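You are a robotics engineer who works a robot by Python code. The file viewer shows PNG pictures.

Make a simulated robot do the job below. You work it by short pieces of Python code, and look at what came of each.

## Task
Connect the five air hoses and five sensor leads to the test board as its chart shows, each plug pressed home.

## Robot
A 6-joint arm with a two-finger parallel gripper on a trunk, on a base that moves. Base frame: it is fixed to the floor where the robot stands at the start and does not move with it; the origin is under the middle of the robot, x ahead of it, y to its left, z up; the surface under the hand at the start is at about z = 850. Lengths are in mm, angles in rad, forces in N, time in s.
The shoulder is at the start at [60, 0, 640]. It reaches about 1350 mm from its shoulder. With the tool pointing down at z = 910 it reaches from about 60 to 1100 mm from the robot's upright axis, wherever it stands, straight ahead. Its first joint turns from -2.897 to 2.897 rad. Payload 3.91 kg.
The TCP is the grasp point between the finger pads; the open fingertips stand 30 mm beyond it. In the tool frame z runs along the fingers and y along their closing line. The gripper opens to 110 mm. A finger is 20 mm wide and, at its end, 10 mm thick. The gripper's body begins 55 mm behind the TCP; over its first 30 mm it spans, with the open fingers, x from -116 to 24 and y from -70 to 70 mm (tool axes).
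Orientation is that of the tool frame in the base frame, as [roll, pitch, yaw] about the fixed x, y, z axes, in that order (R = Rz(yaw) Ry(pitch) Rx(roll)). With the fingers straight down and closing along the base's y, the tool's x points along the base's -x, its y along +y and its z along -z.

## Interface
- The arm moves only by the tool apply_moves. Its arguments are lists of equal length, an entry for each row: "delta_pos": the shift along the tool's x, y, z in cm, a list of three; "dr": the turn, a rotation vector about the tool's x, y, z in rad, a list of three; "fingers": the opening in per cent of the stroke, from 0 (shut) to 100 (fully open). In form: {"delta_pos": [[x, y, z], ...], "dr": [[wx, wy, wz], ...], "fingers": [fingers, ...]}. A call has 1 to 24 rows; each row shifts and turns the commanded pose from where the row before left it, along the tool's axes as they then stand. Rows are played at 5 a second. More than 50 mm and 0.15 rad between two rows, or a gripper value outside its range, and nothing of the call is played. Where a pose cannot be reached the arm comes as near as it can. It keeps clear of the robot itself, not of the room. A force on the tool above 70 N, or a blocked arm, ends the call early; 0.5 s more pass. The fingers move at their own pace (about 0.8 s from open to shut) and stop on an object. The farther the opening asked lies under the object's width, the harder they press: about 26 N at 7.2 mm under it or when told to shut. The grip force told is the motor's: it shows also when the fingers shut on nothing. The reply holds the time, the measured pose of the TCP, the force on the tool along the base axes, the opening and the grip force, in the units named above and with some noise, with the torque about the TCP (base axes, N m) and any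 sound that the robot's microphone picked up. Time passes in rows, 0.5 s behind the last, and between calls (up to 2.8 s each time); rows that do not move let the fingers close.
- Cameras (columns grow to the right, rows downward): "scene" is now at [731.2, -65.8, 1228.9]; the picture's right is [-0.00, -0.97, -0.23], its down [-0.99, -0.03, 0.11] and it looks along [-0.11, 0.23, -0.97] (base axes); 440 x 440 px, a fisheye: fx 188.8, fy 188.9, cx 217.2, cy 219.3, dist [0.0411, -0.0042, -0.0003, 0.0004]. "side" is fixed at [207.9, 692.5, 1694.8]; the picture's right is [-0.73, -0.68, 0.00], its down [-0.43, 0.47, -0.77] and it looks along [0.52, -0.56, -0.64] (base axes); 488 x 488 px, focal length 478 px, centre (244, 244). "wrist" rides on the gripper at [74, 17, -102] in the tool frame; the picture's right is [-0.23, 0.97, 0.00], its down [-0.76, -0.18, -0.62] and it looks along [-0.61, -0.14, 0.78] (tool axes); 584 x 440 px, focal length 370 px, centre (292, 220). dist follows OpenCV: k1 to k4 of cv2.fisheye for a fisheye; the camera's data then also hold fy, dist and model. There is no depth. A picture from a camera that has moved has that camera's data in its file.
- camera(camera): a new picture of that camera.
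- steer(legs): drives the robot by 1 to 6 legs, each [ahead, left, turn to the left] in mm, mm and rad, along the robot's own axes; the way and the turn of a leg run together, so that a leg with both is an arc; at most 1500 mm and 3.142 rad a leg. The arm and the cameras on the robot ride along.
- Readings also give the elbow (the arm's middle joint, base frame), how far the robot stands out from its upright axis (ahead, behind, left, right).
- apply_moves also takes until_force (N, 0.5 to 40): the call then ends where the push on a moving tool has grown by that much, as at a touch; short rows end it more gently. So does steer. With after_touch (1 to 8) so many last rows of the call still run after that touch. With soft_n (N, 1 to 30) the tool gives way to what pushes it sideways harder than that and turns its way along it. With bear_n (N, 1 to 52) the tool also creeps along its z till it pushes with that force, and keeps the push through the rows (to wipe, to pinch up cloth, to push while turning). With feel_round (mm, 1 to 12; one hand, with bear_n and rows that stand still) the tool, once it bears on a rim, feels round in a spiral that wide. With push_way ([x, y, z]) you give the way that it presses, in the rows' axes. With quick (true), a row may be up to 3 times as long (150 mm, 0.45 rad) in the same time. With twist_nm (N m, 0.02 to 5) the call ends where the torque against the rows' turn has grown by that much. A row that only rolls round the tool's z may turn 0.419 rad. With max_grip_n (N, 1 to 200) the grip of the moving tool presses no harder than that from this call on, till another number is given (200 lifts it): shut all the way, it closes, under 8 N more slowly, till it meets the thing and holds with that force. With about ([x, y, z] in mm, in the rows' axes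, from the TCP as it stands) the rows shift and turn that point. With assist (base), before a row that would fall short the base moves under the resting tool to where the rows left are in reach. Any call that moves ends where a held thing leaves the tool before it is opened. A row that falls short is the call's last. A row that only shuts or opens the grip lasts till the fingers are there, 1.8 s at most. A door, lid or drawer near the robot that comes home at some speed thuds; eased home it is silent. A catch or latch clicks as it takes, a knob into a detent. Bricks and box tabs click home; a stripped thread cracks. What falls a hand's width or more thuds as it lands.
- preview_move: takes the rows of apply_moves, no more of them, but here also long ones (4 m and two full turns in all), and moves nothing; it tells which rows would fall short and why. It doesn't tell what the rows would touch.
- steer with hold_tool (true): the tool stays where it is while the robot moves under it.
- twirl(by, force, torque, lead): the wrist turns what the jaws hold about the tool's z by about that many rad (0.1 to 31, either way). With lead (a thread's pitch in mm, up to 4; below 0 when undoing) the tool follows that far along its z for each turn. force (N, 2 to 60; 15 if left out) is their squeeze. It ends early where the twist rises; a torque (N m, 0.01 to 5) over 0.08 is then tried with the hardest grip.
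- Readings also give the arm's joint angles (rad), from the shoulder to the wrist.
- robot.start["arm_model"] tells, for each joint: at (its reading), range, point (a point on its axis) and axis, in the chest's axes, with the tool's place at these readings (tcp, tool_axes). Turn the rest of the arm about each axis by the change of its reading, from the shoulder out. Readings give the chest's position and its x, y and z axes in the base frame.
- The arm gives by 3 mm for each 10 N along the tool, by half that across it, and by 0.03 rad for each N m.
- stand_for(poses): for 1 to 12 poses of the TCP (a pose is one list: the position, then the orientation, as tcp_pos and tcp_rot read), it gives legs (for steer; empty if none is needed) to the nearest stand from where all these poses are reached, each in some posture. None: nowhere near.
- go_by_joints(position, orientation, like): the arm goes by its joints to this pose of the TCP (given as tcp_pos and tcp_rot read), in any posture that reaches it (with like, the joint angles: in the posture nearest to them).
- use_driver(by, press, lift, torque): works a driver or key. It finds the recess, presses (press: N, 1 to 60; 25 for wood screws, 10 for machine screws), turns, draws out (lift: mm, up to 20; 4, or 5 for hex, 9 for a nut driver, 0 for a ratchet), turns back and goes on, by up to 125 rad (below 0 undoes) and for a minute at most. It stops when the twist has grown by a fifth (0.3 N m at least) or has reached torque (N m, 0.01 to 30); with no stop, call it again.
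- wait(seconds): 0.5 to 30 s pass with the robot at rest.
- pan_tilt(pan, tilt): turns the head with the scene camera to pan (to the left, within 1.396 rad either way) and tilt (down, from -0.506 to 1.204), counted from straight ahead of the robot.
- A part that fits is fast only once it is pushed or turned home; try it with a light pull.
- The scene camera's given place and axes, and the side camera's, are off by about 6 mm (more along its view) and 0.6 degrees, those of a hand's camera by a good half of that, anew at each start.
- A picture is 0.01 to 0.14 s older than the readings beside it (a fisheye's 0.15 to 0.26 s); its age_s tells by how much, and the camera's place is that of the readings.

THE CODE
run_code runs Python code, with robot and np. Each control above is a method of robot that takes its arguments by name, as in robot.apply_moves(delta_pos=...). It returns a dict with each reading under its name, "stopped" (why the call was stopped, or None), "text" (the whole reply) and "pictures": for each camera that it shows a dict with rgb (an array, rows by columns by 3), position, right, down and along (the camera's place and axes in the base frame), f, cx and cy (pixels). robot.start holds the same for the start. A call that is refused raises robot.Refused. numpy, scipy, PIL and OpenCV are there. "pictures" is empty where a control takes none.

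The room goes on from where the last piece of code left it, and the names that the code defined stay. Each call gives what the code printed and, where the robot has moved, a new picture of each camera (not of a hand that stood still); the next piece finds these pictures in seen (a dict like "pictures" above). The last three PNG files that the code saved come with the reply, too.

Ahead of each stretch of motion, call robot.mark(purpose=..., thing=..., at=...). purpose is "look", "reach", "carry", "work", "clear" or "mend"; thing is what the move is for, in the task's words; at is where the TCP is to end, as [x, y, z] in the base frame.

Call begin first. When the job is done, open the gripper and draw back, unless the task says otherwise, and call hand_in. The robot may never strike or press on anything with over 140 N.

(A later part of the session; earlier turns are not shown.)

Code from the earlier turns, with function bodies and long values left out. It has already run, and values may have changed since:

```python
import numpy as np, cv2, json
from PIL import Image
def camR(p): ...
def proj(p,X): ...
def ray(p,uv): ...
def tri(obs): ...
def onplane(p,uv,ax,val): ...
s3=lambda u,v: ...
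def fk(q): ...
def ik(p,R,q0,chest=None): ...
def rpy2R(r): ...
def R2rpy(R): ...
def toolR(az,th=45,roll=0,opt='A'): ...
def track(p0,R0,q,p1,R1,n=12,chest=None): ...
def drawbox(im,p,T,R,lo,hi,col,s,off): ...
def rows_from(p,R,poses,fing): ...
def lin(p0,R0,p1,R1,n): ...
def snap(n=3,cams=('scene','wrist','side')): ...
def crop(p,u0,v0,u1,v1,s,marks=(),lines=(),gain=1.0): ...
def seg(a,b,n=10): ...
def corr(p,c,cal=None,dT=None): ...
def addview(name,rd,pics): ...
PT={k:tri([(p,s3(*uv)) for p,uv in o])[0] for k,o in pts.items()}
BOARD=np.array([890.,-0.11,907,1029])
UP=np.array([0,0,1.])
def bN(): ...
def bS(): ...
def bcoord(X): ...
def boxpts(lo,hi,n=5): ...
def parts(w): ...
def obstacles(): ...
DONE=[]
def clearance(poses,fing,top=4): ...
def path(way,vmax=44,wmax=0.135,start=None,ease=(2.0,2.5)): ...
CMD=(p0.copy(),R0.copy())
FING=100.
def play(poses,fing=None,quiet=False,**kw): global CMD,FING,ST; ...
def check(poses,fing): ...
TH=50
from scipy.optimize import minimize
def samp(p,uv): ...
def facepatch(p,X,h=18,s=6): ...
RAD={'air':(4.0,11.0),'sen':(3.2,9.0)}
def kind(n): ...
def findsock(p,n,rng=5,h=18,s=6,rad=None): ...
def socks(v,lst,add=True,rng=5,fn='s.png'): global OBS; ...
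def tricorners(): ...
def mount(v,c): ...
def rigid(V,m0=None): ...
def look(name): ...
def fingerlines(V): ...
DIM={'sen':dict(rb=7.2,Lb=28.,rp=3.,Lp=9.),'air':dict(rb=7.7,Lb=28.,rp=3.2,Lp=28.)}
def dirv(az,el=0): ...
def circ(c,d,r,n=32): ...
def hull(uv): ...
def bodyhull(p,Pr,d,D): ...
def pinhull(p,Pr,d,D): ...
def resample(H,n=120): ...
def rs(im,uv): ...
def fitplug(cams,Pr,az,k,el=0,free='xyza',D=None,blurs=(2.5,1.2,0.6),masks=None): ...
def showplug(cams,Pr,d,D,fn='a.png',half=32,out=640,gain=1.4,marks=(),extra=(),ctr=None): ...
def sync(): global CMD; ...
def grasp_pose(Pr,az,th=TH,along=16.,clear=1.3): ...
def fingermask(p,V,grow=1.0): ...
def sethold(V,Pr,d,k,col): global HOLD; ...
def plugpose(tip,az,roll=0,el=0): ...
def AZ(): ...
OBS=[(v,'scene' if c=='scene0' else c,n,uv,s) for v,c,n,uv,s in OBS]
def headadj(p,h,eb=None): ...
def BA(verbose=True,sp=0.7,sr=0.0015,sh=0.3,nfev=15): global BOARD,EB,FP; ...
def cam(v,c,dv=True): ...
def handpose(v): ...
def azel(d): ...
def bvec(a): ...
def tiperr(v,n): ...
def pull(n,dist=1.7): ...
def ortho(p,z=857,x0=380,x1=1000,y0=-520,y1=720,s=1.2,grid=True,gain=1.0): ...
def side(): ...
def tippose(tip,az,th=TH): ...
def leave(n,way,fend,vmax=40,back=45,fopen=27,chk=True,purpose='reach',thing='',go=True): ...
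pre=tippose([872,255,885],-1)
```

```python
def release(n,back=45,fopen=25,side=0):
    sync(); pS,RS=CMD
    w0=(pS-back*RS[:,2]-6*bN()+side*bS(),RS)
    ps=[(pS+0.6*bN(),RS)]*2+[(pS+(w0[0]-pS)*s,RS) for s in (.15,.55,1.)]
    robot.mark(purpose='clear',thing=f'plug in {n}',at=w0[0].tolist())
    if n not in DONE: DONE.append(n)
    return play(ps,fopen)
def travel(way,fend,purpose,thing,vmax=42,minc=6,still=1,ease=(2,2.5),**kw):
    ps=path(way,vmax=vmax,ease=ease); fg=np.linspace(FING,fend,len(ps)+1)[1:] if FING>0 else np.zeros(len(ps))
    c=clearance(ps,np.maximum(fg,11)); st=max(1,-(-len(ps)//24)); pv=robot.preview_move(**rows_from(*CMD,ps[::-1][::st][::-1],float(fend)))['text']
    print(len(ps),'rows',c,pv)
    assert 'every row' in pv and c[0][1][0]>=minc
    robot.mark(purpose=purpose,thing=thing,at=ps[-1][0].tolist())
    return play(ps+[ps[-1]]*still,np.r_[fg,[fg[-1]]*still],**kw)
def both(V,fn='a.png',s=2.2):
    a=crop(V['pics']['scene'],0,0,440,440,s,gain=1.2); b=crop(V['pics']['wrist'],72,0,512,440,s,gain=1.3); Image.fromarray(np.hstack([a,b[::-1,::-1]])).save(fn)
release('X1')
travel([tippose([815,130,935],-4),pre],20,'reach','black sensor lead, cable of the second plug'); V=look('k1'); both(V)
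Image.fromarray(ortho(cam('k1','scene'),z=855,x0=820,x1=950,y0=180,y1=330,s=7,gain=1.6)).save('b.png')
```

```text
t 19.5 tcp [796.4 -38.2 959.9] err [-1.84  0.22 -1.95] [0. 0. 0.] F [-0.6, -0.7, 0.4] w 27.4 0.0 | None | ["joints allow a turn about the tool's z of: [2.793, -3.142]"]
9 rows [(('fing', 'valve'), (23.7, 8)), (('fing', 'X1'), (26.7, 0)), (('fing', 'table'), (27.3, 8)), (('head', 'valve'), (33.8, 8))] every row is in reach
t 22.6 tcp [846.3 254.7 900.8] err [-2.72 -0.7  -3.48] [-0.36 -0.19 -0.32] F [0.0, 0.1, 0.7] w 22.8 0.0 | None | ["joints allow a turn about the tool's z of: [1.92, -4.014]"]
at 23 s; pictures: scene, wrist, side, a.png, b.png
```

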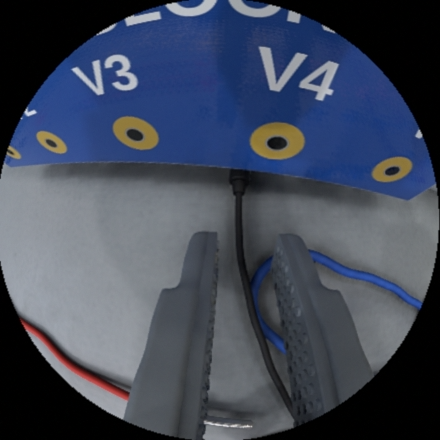

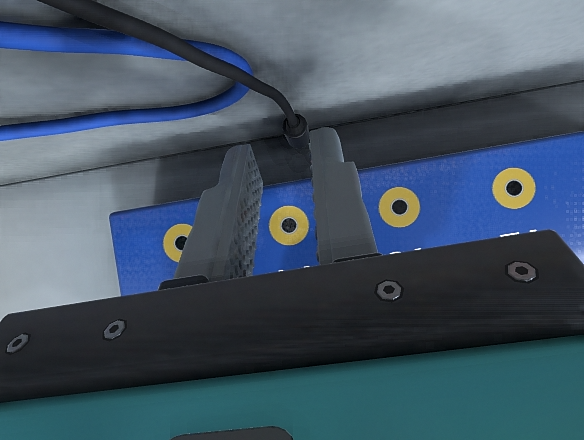

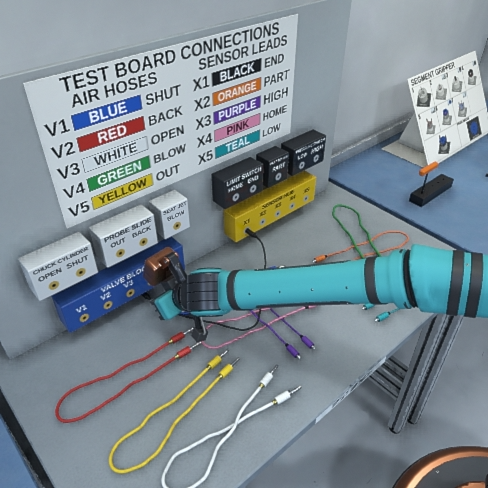

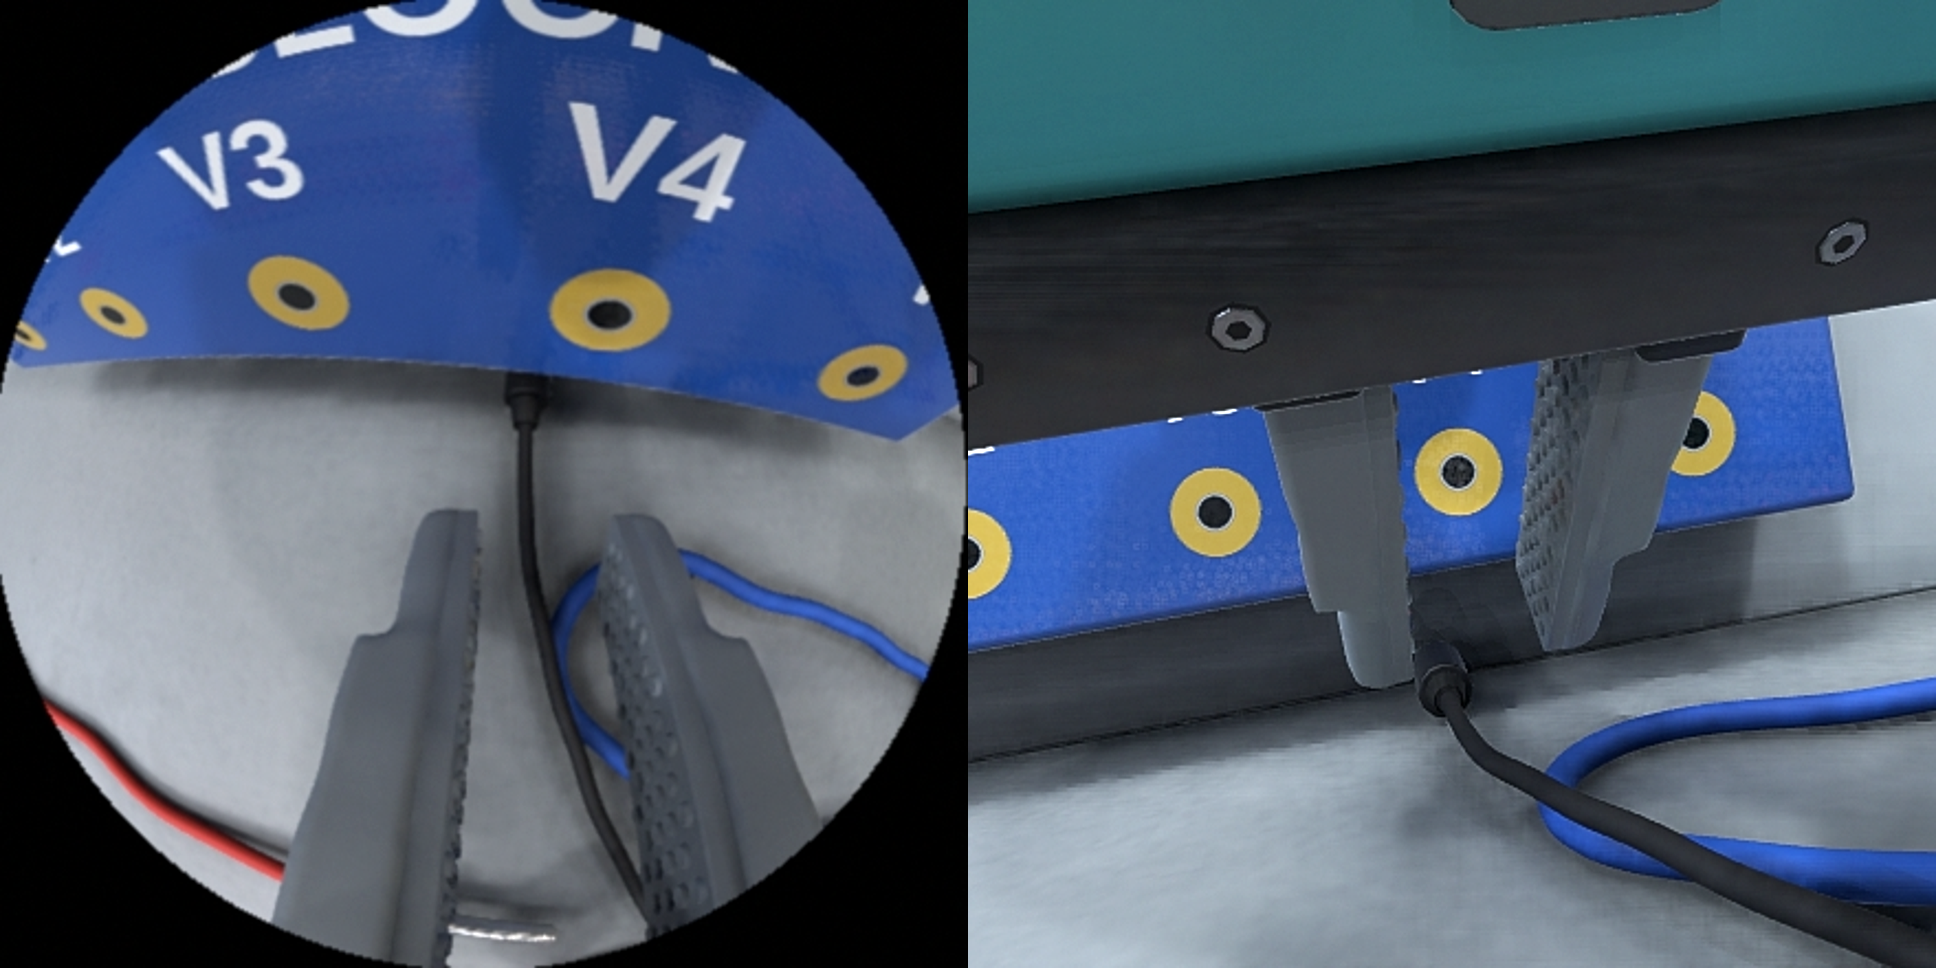

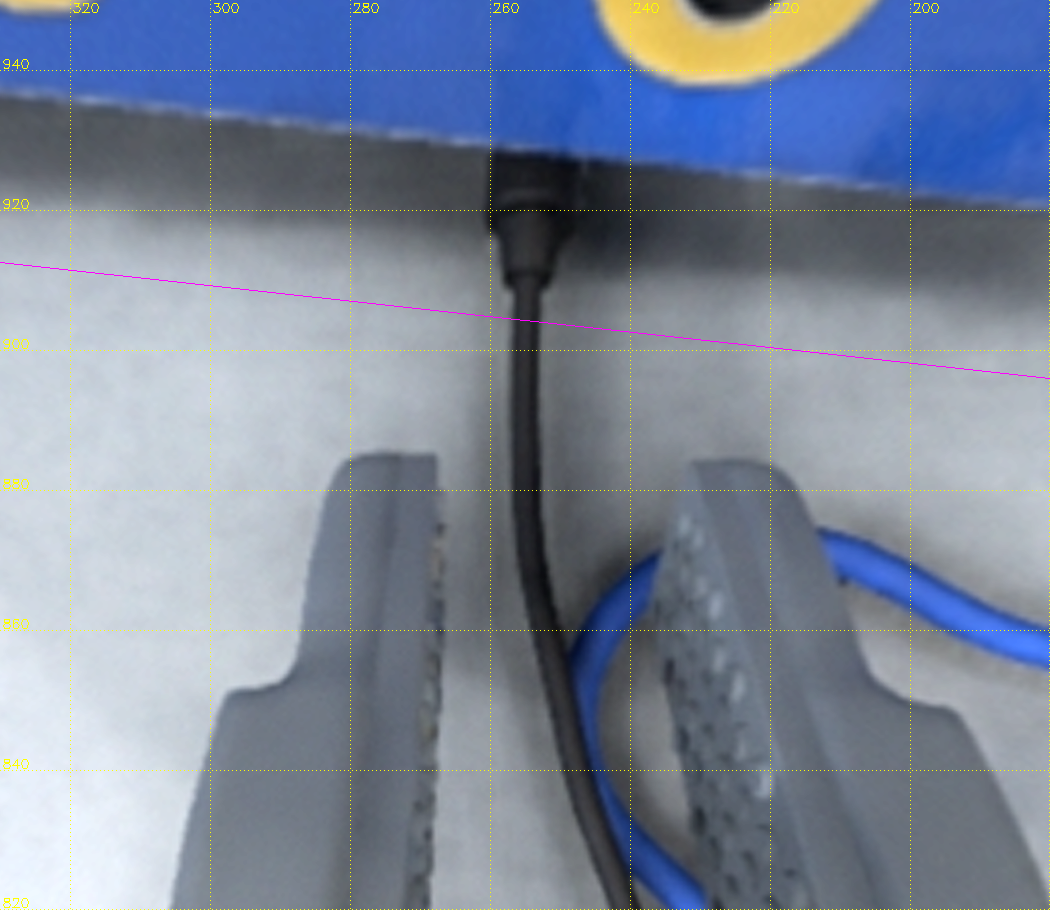

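```python
RAD['air']=(3.6,10.15)
socks('k1',[('scene','V2'),('scene','V3'),('scene','V4'),('scene','V5'),('wrist','V2'),('wrist','V3'),('wrist','V4')],rng=3)
cs=[cam('k1','scene'),cam('k1','wrist')]
Image.fromarray(crop(cs[1],220,60,340,170,8,marks=[(x,255,z) for x in (875,885,895) for z in (853,857,861)],gain=1.6)[::-1,::-1]).save('a.png')
sync()
g=tippose([891,254.8,859.2],-1)
ps=path([(g[0]+8*UP-2*dirv(0),g[1]),g],vmax=14); print(clearance(ps,20))
robot.mark(purpose='reach',thing='black sensor lead, cable of the second plug',at=g[0].tolist())
r=play(ps+[ps[-1]]*3,[20]*len(ps)+[0]*3)
```

```text
k1 scene V2 off(right,down) [ 2.62 -0.08] r [3.46 9.86] score 8.6
k1 scene V3 off(right,down) [1.08 0.08] r [3.49 9.86] score 11.2
k1 scene V4 off(right,down) [-0.1   0.12] r [3.49 9.85] score 12.6
k1 scene V5 off(right,down) [-1.04  0.24] r [3.48 9.91] score 9.8
k1 wrist V2 off(right,down) [0.44 1.06] r [ 3.6  10.04] score 18.8
k1 wrist V3 off(right,down) [-0.02  1.26] r [ 3.61 10.02] score 16.9
k1 wrist V4 off(right,down) [-0.24  1.41] r [ 3.63 10.01] score 17.1
[(('fing', 'table'), (1.5, 3)), (('head', 'valve'), (10.4, 3)), (('fing', 'valve'), (11.8, 1)), (('wcam', 'table'), (18.9, 3))]
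t 24.6 tcp [869.6 254.2 879.9] err [ 1.58 -1.    1.42] [-0.09  0.1  -0.01] F [0.1, 0.6, 0.5] w 3.1 25.9 | None | ['mean force: [-0.08, -0.02, 0.4]', "joints allow a turn about the tool's z of: [1.92, -4.014]"]
at 25 s; pictures: scene, wrist, side, s.png, a.png
```

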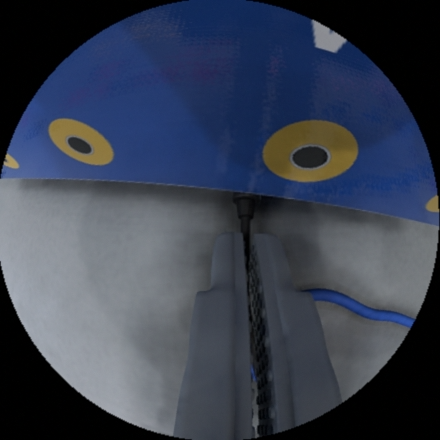

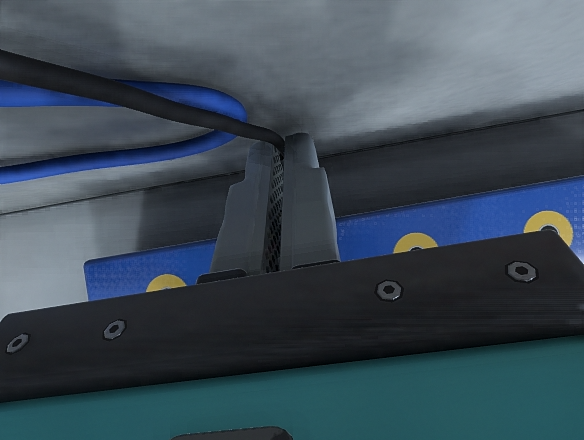

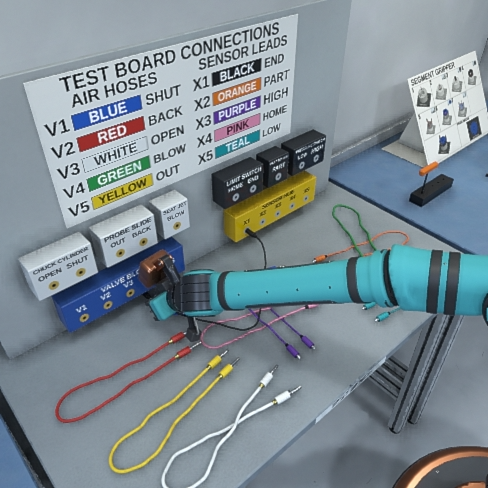

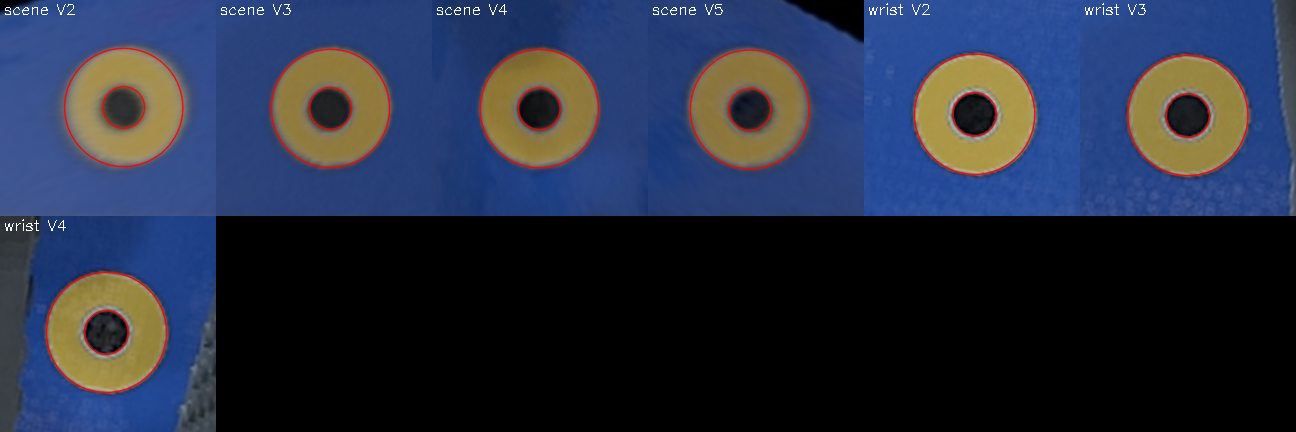

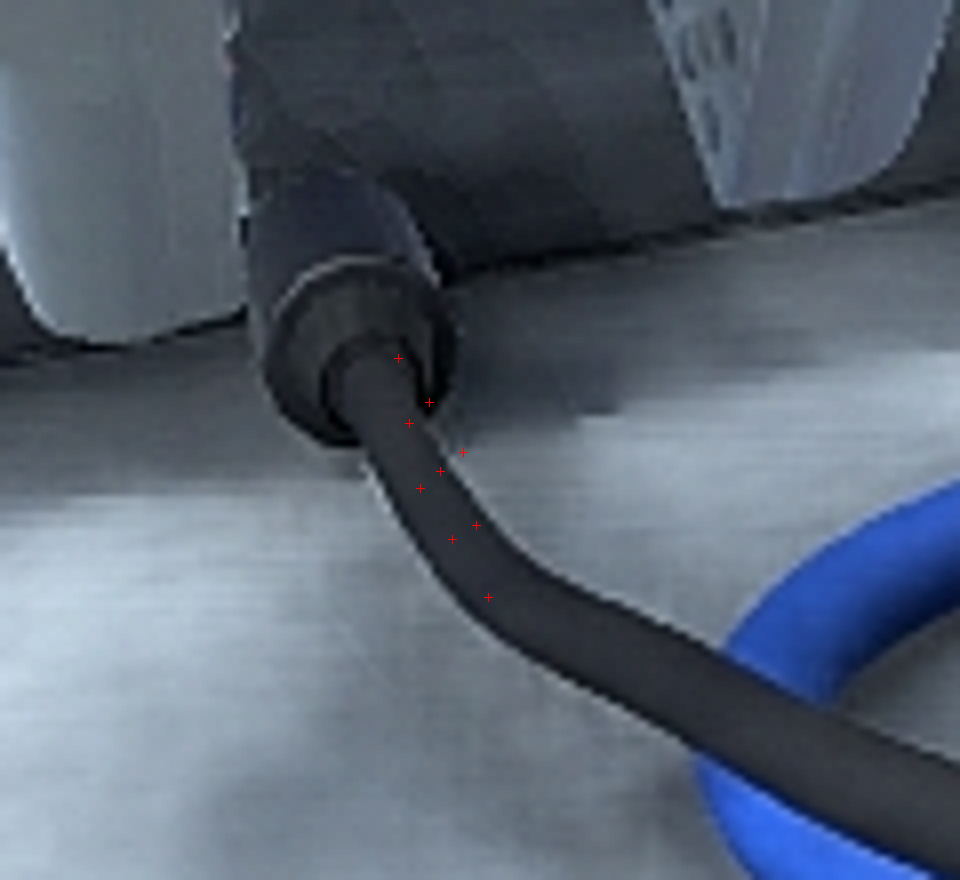

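```python
ps=path([tippose([862,272,864],5),tippose([826,302,859.5],14)],vmax=22); print(len(ps),clearance(ps,4))
robot.mark(purpose='mend',thing='black sensor lead, second plug out from under the valve block',at=ps[-1][0].tolist())
r=play(ps+[ps[-1]]*3,[0]*(len(ps)+1)+[27]*2); V=look('k2'); both(V)
Image.fromarray(ortho(cam('k2','scene'),z=857,x0=790,x1=920,y0=230,y1=380,s=7,gain=1.6)).save('b.png')
```

```text
5 [(('fing', 'table'), (1.8, 4)), (('wcam', 'table'), (19.2, 4)), (('head', 'valve'), (19.5, 0)), (('fing', 'valve'), (22.5, 0))]
t 26.5 tcp [806.3 294.9 880.1] err [ 2.6  -1.54  1.32] [-0.07  0.2   0.27] F [0.1, -0.4, 0.7] w 30.1 0.1 | None | ['mean force: [-0.14, 0.23, -0.17]', "joints allow a turn about the tool's z of: [2.443, -3.491]"]
at 27 s; pictures: scene, wrist, side, a.png, b.png
```

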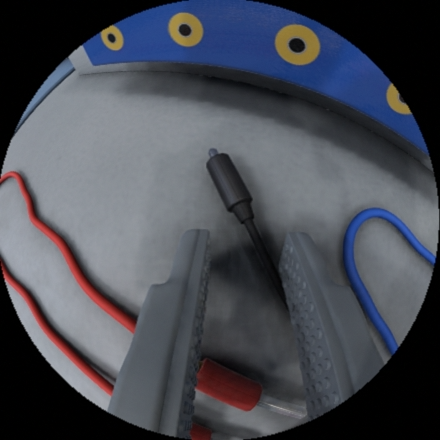

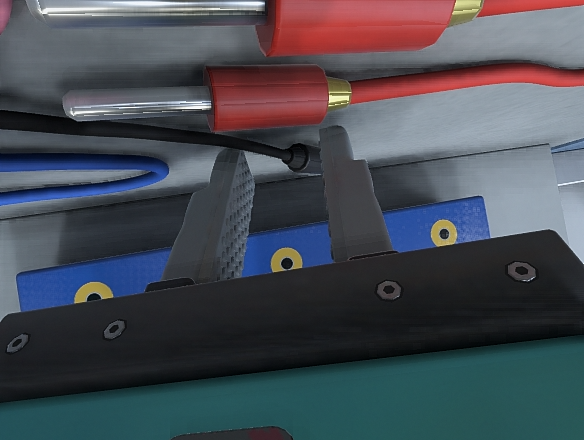

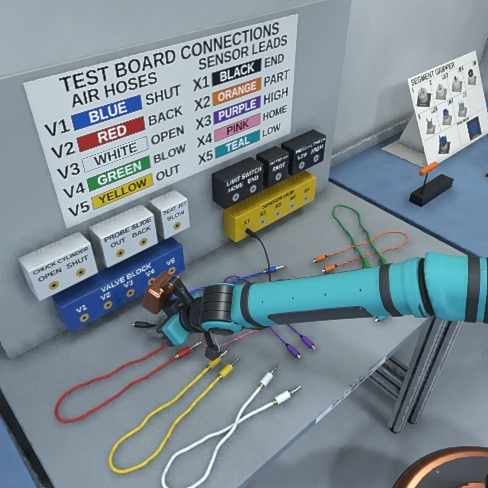

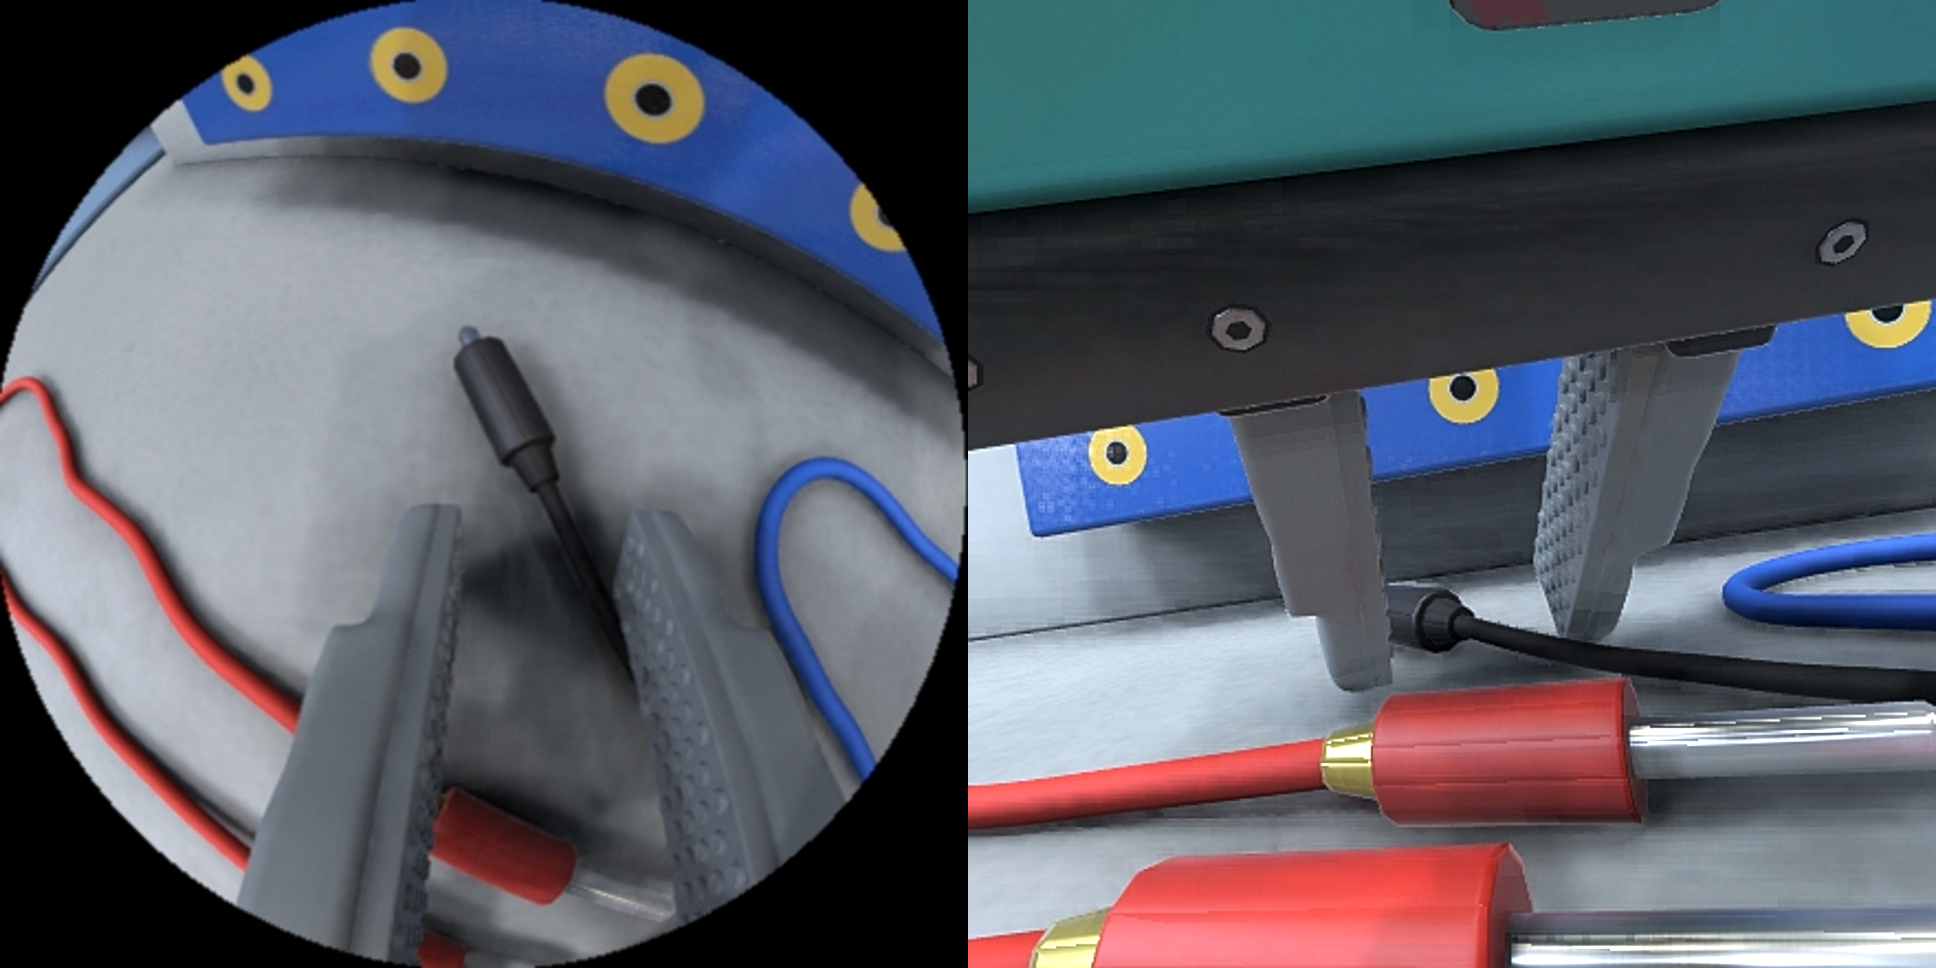

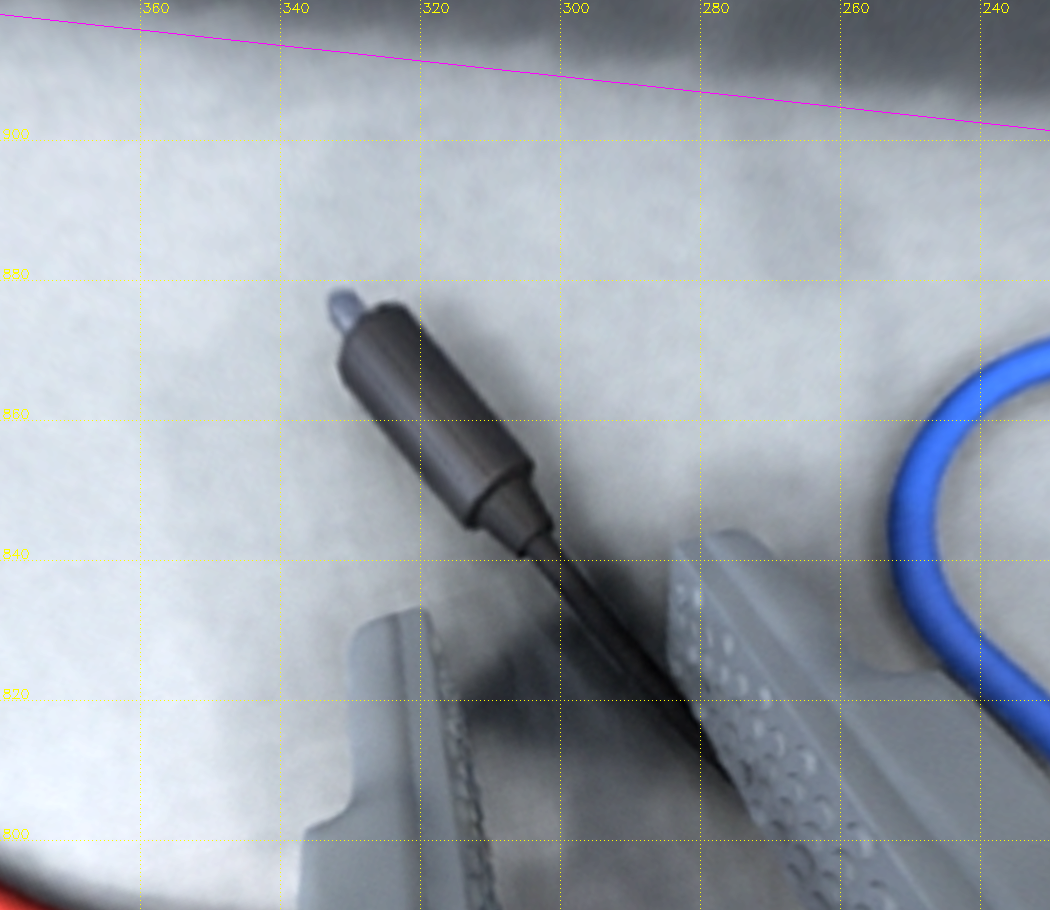

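```python
socks('k2',[('scene','V1'),('scene','V2'),('scene','V3'),('wrist','V1'),('wrist','V2')],rng=4)
d=BA()
cs=[cam('k2','scene',False),cam('k2','wrist',False)]
Pr,az,el,D=fitplug(cs,np.array([849,308,857.]),40,'sen',free='xyza'); print(Pr,az); showplug(cs,Pr,dirv(az),D,'a.png',gain=1.6)
pg,Rg=grasp_pose(Pr,az); sync()
ps=path([(0.5*(pg+CMD[0])+4*UP,toolR(az*.6+14*.4,TH)),(pg,Rg)],vmax=20,wmax=.12); print(len(ps),clearance(ps,27))
```

```text
k2 scene V1 off(right,down) [1.37 0.61] r [3.41 9.81] score 9.0
k2 scene V2 off(right,down) [0.76 0.29] r [ 3.51 10.07] score 11.8
k2 scene V3 off(right,down) [0.42 0.33] r [ 3.54 10.02] score 13.0
k2 wrist V1 off(right,down) [ 1.33 -0.  ] r [ 3.58 10.03] score 14.8
k2 wrist V2 off(right,down) [ 1.4  -2.31] r [ 3.53 10.21] score 0.7
scene [-6.53  1.49  5.4 ] [-0.14 -0.09 -0.11] +- [0.32 0.3  0.61] [0.14 0.14 0.2 ]
wrist [ 2.07  1.05 -1.43] [-0.31 -0.09 -0.26] +- [0.34 0.33 0.46] [0.1  0.11 0.08]
side [ 3.62  4.82 15.66] [0.02 0.21 0.02] +- [4.5  4.25 2.54] [0.2  0.21 0.14]
EB [-0.48 -3.34 -1.11] [ 0.1   0.09 -0.  ] +- [0.27 0.27 0.54] [0.1  0.16 0.19]
board 876.1 -6.35 [ 909.64 1029.29] +- [0.49 0.   0.42 0.69] FP [-0.28  0.9  -0.07]
{'s0/scene': 0.18, 's0/wrist': 0.19, 's0/side': 0.16, 'b1/scene': 0.33, 'b1/wrist': 0.11, 'b2/scene': 0.18, 'b2/wrist': 0.25, 'b3/scene': 0.07, 'b3/wrist': 0.04, 'k1/scene': 0.06, 'k1/wrist': 0.08, 'k2/scene': 0.08, 'k2/wrist': 1.37, 's1/wrist/tool': 0.31, 's1/scene/tool': 0.45, 'b1/wrist/tool': 0.39, 'b1/scene/tool': 0.75, 'b2/scene/tool': 0.32, 'b3/scene/tool': 0.22}
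  b1 [-0.02 -0.03 -0.43] [ 0.03  0.02 -0.06] [ 0.04  0.07 -0.  ]
  b2 [0.34 0.4  0.23] [-0.01 -0.01 -0.01] [-0.02 -0.08 -0.11]
  b3 [-0.06 -0.5  -0.34] [0.   0.   0.01] [ 0.09 -0.01  0.08]
  k1 [-0.6  -0.26  1.11] [-0.01 -0.01  0.04] [-0.1   0.3  -0.26]
  k2 [ 0.12  0.58 -0.48] [0.   0.01 0.03] [ 0.08 -0.23  0.42]
  s0 [ 0.19 -0.08  0.23] [-0.04 -0.01 -0.03] [-1.46 -0.71 -0.41]
  s1 [-0.  0. -0.] [-0.  0.  0.] [-0.02 -0.01 -0.06]
[849.77 308.87 856.85] 39.71105545564882
5 [(('fing', 'table'), (1.3, 4)), (('wcam', 'table'), (18.6, 4)), (('head', 'valve'), (31.3, 4)), (('fing', 'valve'), (32.9, 4))]
at 27 s; pictures: s.png, a.png
```

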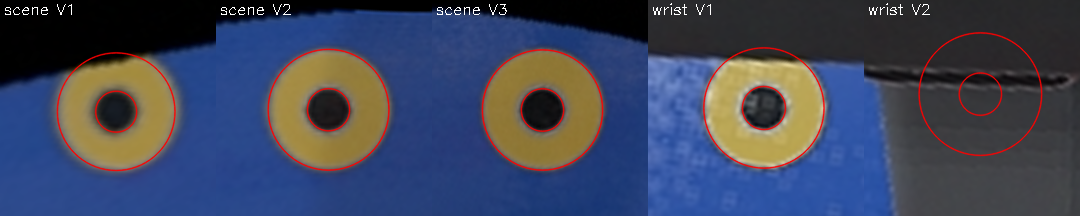

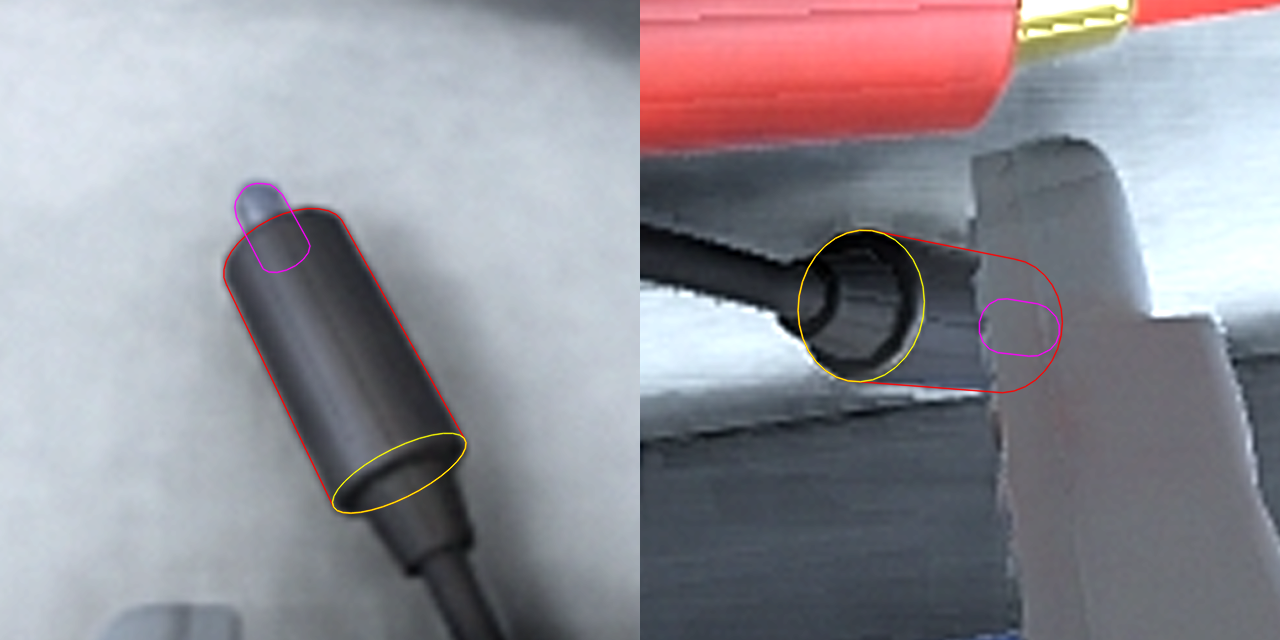

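```python
OBS=[o for o in OBS if o[:3]!=('k2','wrist','V2')]
robot.mark(purpose='reach',thing='black sensor lead, second plug',at=pg.tolist())
r=play(ps+[ps[-1]]*3,[27]*len(ps)+[27,0,0]); V=look('k3')
def inhand(v,k,col,th=TH,guess=None,fn='h.png',marks=(),free='xyzae',half=36,blurs=(1.5,.8)):
    H=handpose(v); cs=[cam(v,'scene'),cam(v,'wrist')]
    if guess is None: r_,d_=HOLD['r'],HOLD['d']
    else: r_,d_=guess
    a,e=azel(H['R']@d_); Pr,az,el,D=fitplug(cs,H['p']+H['R']@r_,a,k,el=e,free=free,blurs=blurs); sethold(H,Pr,dirv(az,el),k,col)
    showplug(cs,Pr,dirv(az,el),D,fn,half=half,gain=1.6,marks=marks); return Pr,az,el
def nominal(th=TH,along=16,clear=1.8):
    p,R=grasp_pose(np.array([0,0,856.9]),0,th,along,clear); return R.T@(np.array([0,0,856.9])-p),R.T@dirv(0)
print(inhand('k3','sen','black',guess=nominal()))
```

```text
t 28.9 tcp [844.2 305.2 878.9] err [-0.2   0.79  0.66] [ 0.03 -0.    0.23] F [0.7, 0.0, -0.3] w 12.8 26.4 | None | ['mean force: [-0.02, 0.09, -0.22]', "joints allow a turn about the tool's z of: [4.014, -1.92]"]
hold rear [11.24  0.01 21.61] tilt 55.7 yaw -5.0
(array([851.35, 311.21, 856.4 ]), np.float64(34.94926031102719), np.float64(-5.691749601681568))
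at 29 s; pictures: scene, wrist, side, h.png
```

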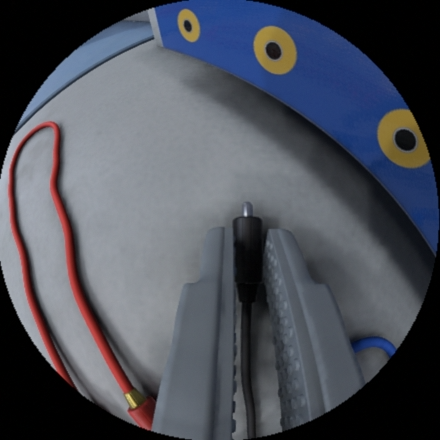

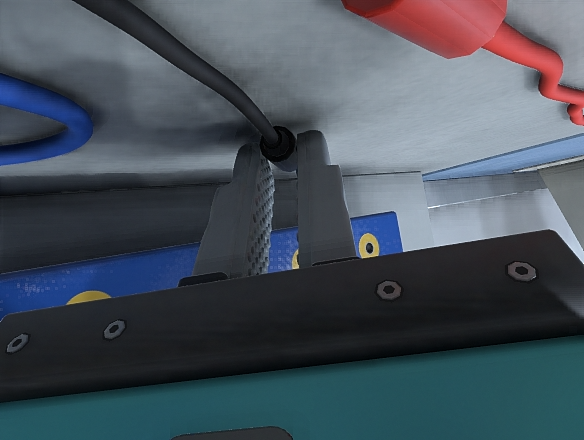

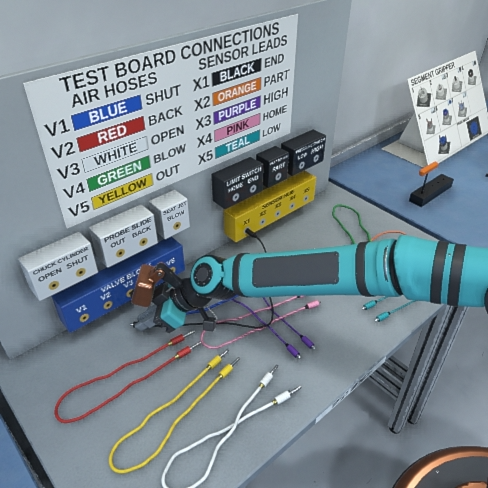

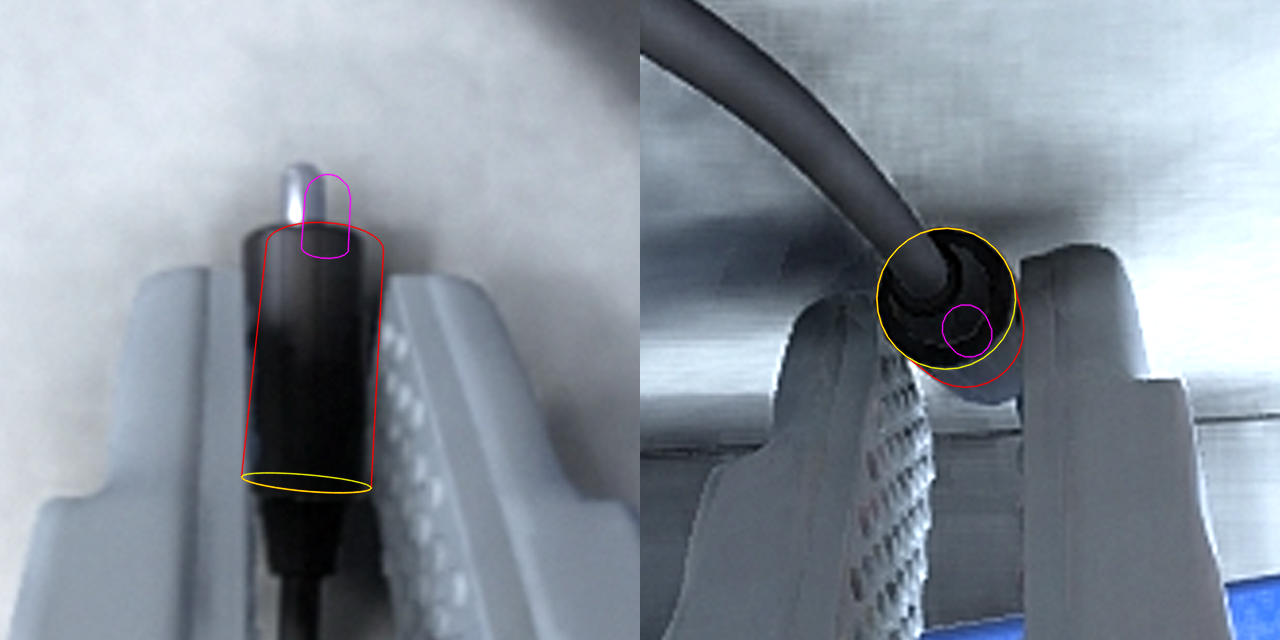

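```python
COL=dict(blue=(40,80,200),red=(200,50,50),yellow=(210,190,40),green=(50,160,80),orange=(235,125,50),purple=(115,55,165),pink=(235,140,180),teal=(30,160,160))
def feat(p,col):
    im=p['rgb'].astype('f4')
    if col=='black': return -np.sqrt(im.mean(2))*.5
    if col=='white': return np.sqrt(im.mean(2))*.7
    ch=lambda a:(a-a.mean(-1,keepdims=True))/(a.mean(-1,keepdims=True)+25)
    c=ch(np.array(COL[col],'f4')); n=np.linalg.norm(c); c=c/n; x=ch(im); al=x@c
    return (np.clip((al-1.0*np.linalg.norm(x-al[...,None]*c,axis=2))/n,-.15,.6)*6).astype('f4')
def fitgen(cams,par2pose,x0,sig,k,col,blurs=(2.0,1.0,.6),wprior=.004,step=None,pin=True,D=None):
    D=D or DIM[k]; x=np.array(x0,float); sig=np.array(sig,float); F=[feat(p,col) for p in cams]; G=[np.sqrt(p['rgb'].astype('f4')) for p in cams]
    step=np.minimum(sig,1.5) if step is None else np.array(step)
    for bl in blurs:
        Fs=[cv2.GaussianBlur(f,(0,0),bl) for f in F]; Gs=[cv2.GaussianBlur(g,(0,0),bl) for g in G]; dl=max(.7,bl*.6)
        def sc(y):
            Pr,d=par2pose(y); t=0
            for p,f,g in zip(cams,Fs,Gs):
                H=bodyhull(p,Pr,d,D); P,N,L=resample(H); a=rs(f,P-dl*N)-rs(f,P+dl*N)
                u=np.linalg.norm(rs(g,P+dl*N)-rs(g,P-dl*N),axis=1)
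                t+=(np.sign(a)*np.abs(a)**.8).mean()+.25*(u**.8).mean()
                if pin and p.get('model')=='fisheye':
                    P,N,L=resample(pinhull(p,Pr,d,D),60); fr=proj(p,Pr+d*(D['Lb']+3.5))[0]; ax=proj(p,Pr+d*(D['Lb']+D['Lp']))[0]-fr
                    t+=.25*((np.linalg.norm(rs(g,P+dl*N)-rs(g,P-dl*N),axis=1)**.8)*np.clip((P-fr)@ax/np.linalg.norm(ax),0,1)).mean()
            return -t+wprior*(((y-x0)/sig)**2).sum()
        for rep in range(2):
            o=minimize(sc,x,method='Nelder-Mead',options=dict(initial_simplex=x+np.r_[np.zeros((1,len(x))),np.diag(step*max(bl*.7,.5))*(-1)**rep],xatol=.02,fatol=1e-4)); x=o.x
    return x,-o.fun
def inhand(v,k,col,guess=None,fn='h.png',marks=(),half=None,sig=(2.5,1.2,.3,1.,2.5),blurs=(1.5,.8)):
    H=handpose(v); cs=[cam(v,'scene'),cam(v,'wrist')]; D=DIM[k]
    r_,d_=guess or (HOLD['r'],HOLD['d']); th=np.arctan2(d_[2],-d_[0]); f=np.array([-np.cos(th),0,np.sin(th)]); u=np.array([-np.sin(th),0,-np.cos(th)]); Y=np.array([0,1.,0])
    c0=r_+8*d_; c0[1]=0
    def pp(x):
        d=f+Y*np.radians(x[3])+u*np.radians(x[4]); d/=np.linalg.norm(d); return H['p']+H['R']@(c0+x[0]*f+x[1]*u+x[2]*Y-8*d),H['R']@d
    x,s=fitgen(cs,pp,np.zeros(5),sig,k,col,blurs); Pr,d=pp(x); print('change fwd,up,side,yaw,pitch',x,'score',round(s,2)); sethold(H,Pr,d,k,col)
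    showplug(cs,Pr,d,D,fn,half=half or (36 if k=='sen' else 48),gain=1.6 if col in('black','purple','blue') else 1.2,marks=marks); return Pr,azel(d)
V=look('k3'); print(inhand('k3','sen','black',guess=nominal()))
```

```text
change fwd,up,side,yaw,pitch [ 1.82 -0.68 -0.08 -0.3  -0.21] score 2.5
hold rear [11.57 -0.03 21.2 ] tilt 50.2 yaw -0.3
(array([850.97, 310.84, 856.41]), (np.float64(39.64221326567516), np.float64(-0.18740988756413873)))
at 29 s; pictures: h.png
```

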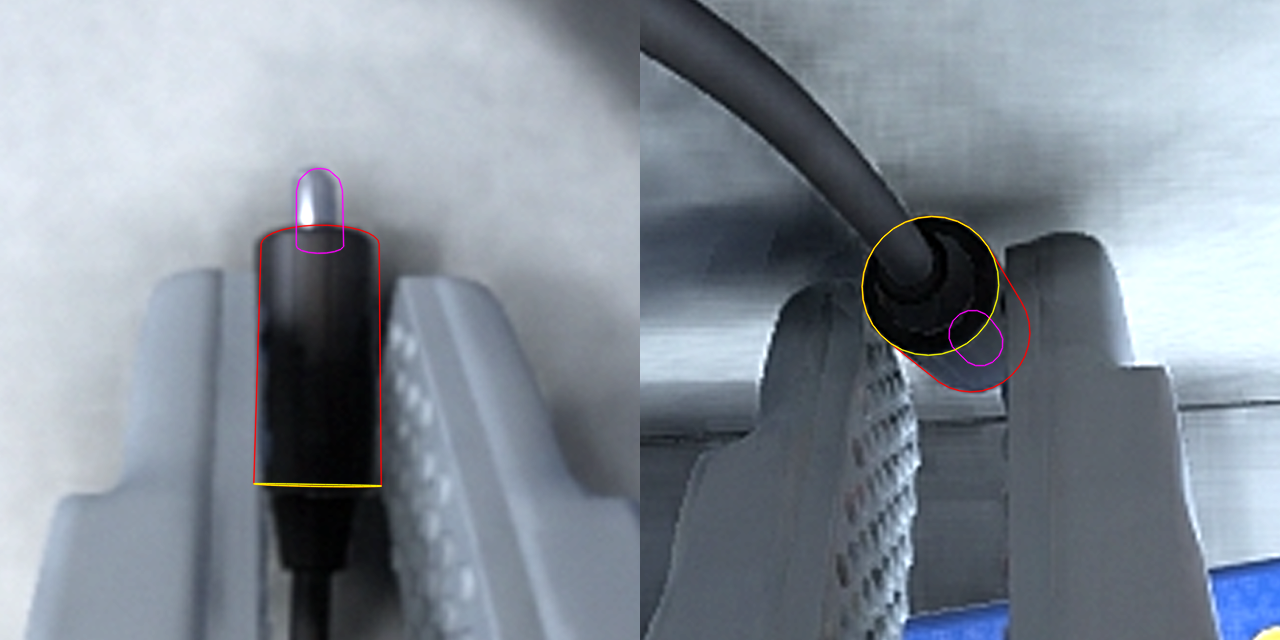

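```python
def curtip(): return CMD[0]+CMD[1]@HOLD['tip']
def front(n,dist,ds=0,dz=0,daz=0,roll=0): return plugpose(PT[n]-dist*bN()+ds*bS()+dz*UP,AZ()+daz,roll)
sync(); t0=curtip()
way=[plugpose(t0+[-12,-14,45],36),plugpose([830,130,1000],15),front('END',50,12,2,2),front('END',15)]
travel(way,0,'carry','black sensor lead to END',vmax=38,still=2); V=look('k4'); both(V)
def socks(v,lst,add=True,rng=5,fn='s.png',minscore=5):
    global OBS
    ims=[]; good=[]
    for c,n in lst:
        p=cam(v,c); W,d,rs_,scv,im=findsock(p,n,rng); ok=scv>=minscore and np.abs(rs_-RAD[kind(n)]).max()<.8
        cv2.putText(im,f'{c} {n} '+('' if ok else 'REJ'),(3,14),0,.5,(255,255,255),1); ims.append(im)
        print(v,c,n,'off',d,'r',rs_,'score',round(scv,1),'' if ok else 'REJ')
        if add:
            OBS=[o for o in OBS if o[:3]!=(v,c,n)]
            if ok: OBS.append((v,c,n,proj(p,W)[0],0.3))
    while len(ims)%6 and len(ims)>6: ims.append(ims[0]*0)
    Image.fromarray(np.vstack([np.hstack(ims[i:i+6]) for i in range(0,len(ims),6)])).save(fn)
socks('k4',[('scene','END'),('scene','HOME'),('scene','PART'),('wrist','HOME'),('wrist','PART'),('wrist','LOW')],rng=5)
```

```text
14 rows [(('fing', 'table'), (19.3, 0)), (('fing', 'upX'), (30.8, 13)), (('wcam', 'table'), (36.3, 0)), (('head', 'valve'), (37.5, 0))] every row is in reach
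t 33.0 tcp [ 805.5  -59.1 1051.2] err [-3.28  0.18 -0.56] [-0.04  0.19 -0.18] F [0.3, 0.5, 0.5] w 12.8 26.0 | None | ['mean force: [-0.07, -0.15, -0.18]', "joints allow a turn about the tool's z of: [2.967, -2.967]"]
k4 scene END off [-0.92 -1.75] r [ 3.05 10.01] score 9.1 
k4 scene HOME off [ 0.16 -1.62] r [ 3.09 10.01] score 8.9 
k4 scene PART off [-2.45 -1.78] r [3.07 9.98] score 7.6 
k4 wrist HOME off [ 0.05 -0.7 ] r [ 3.19 10.06] score 17.7 
k4 wrist PART off [-1.27 -0.58] r [ 3.11 10.04] score 19.1 
k4 wrist LOW off [-1.34 -0.48] r [ 3.18 10.05] score 14.7
at 34 s; pictures: scene, wrist, side, a.png, s.png
```

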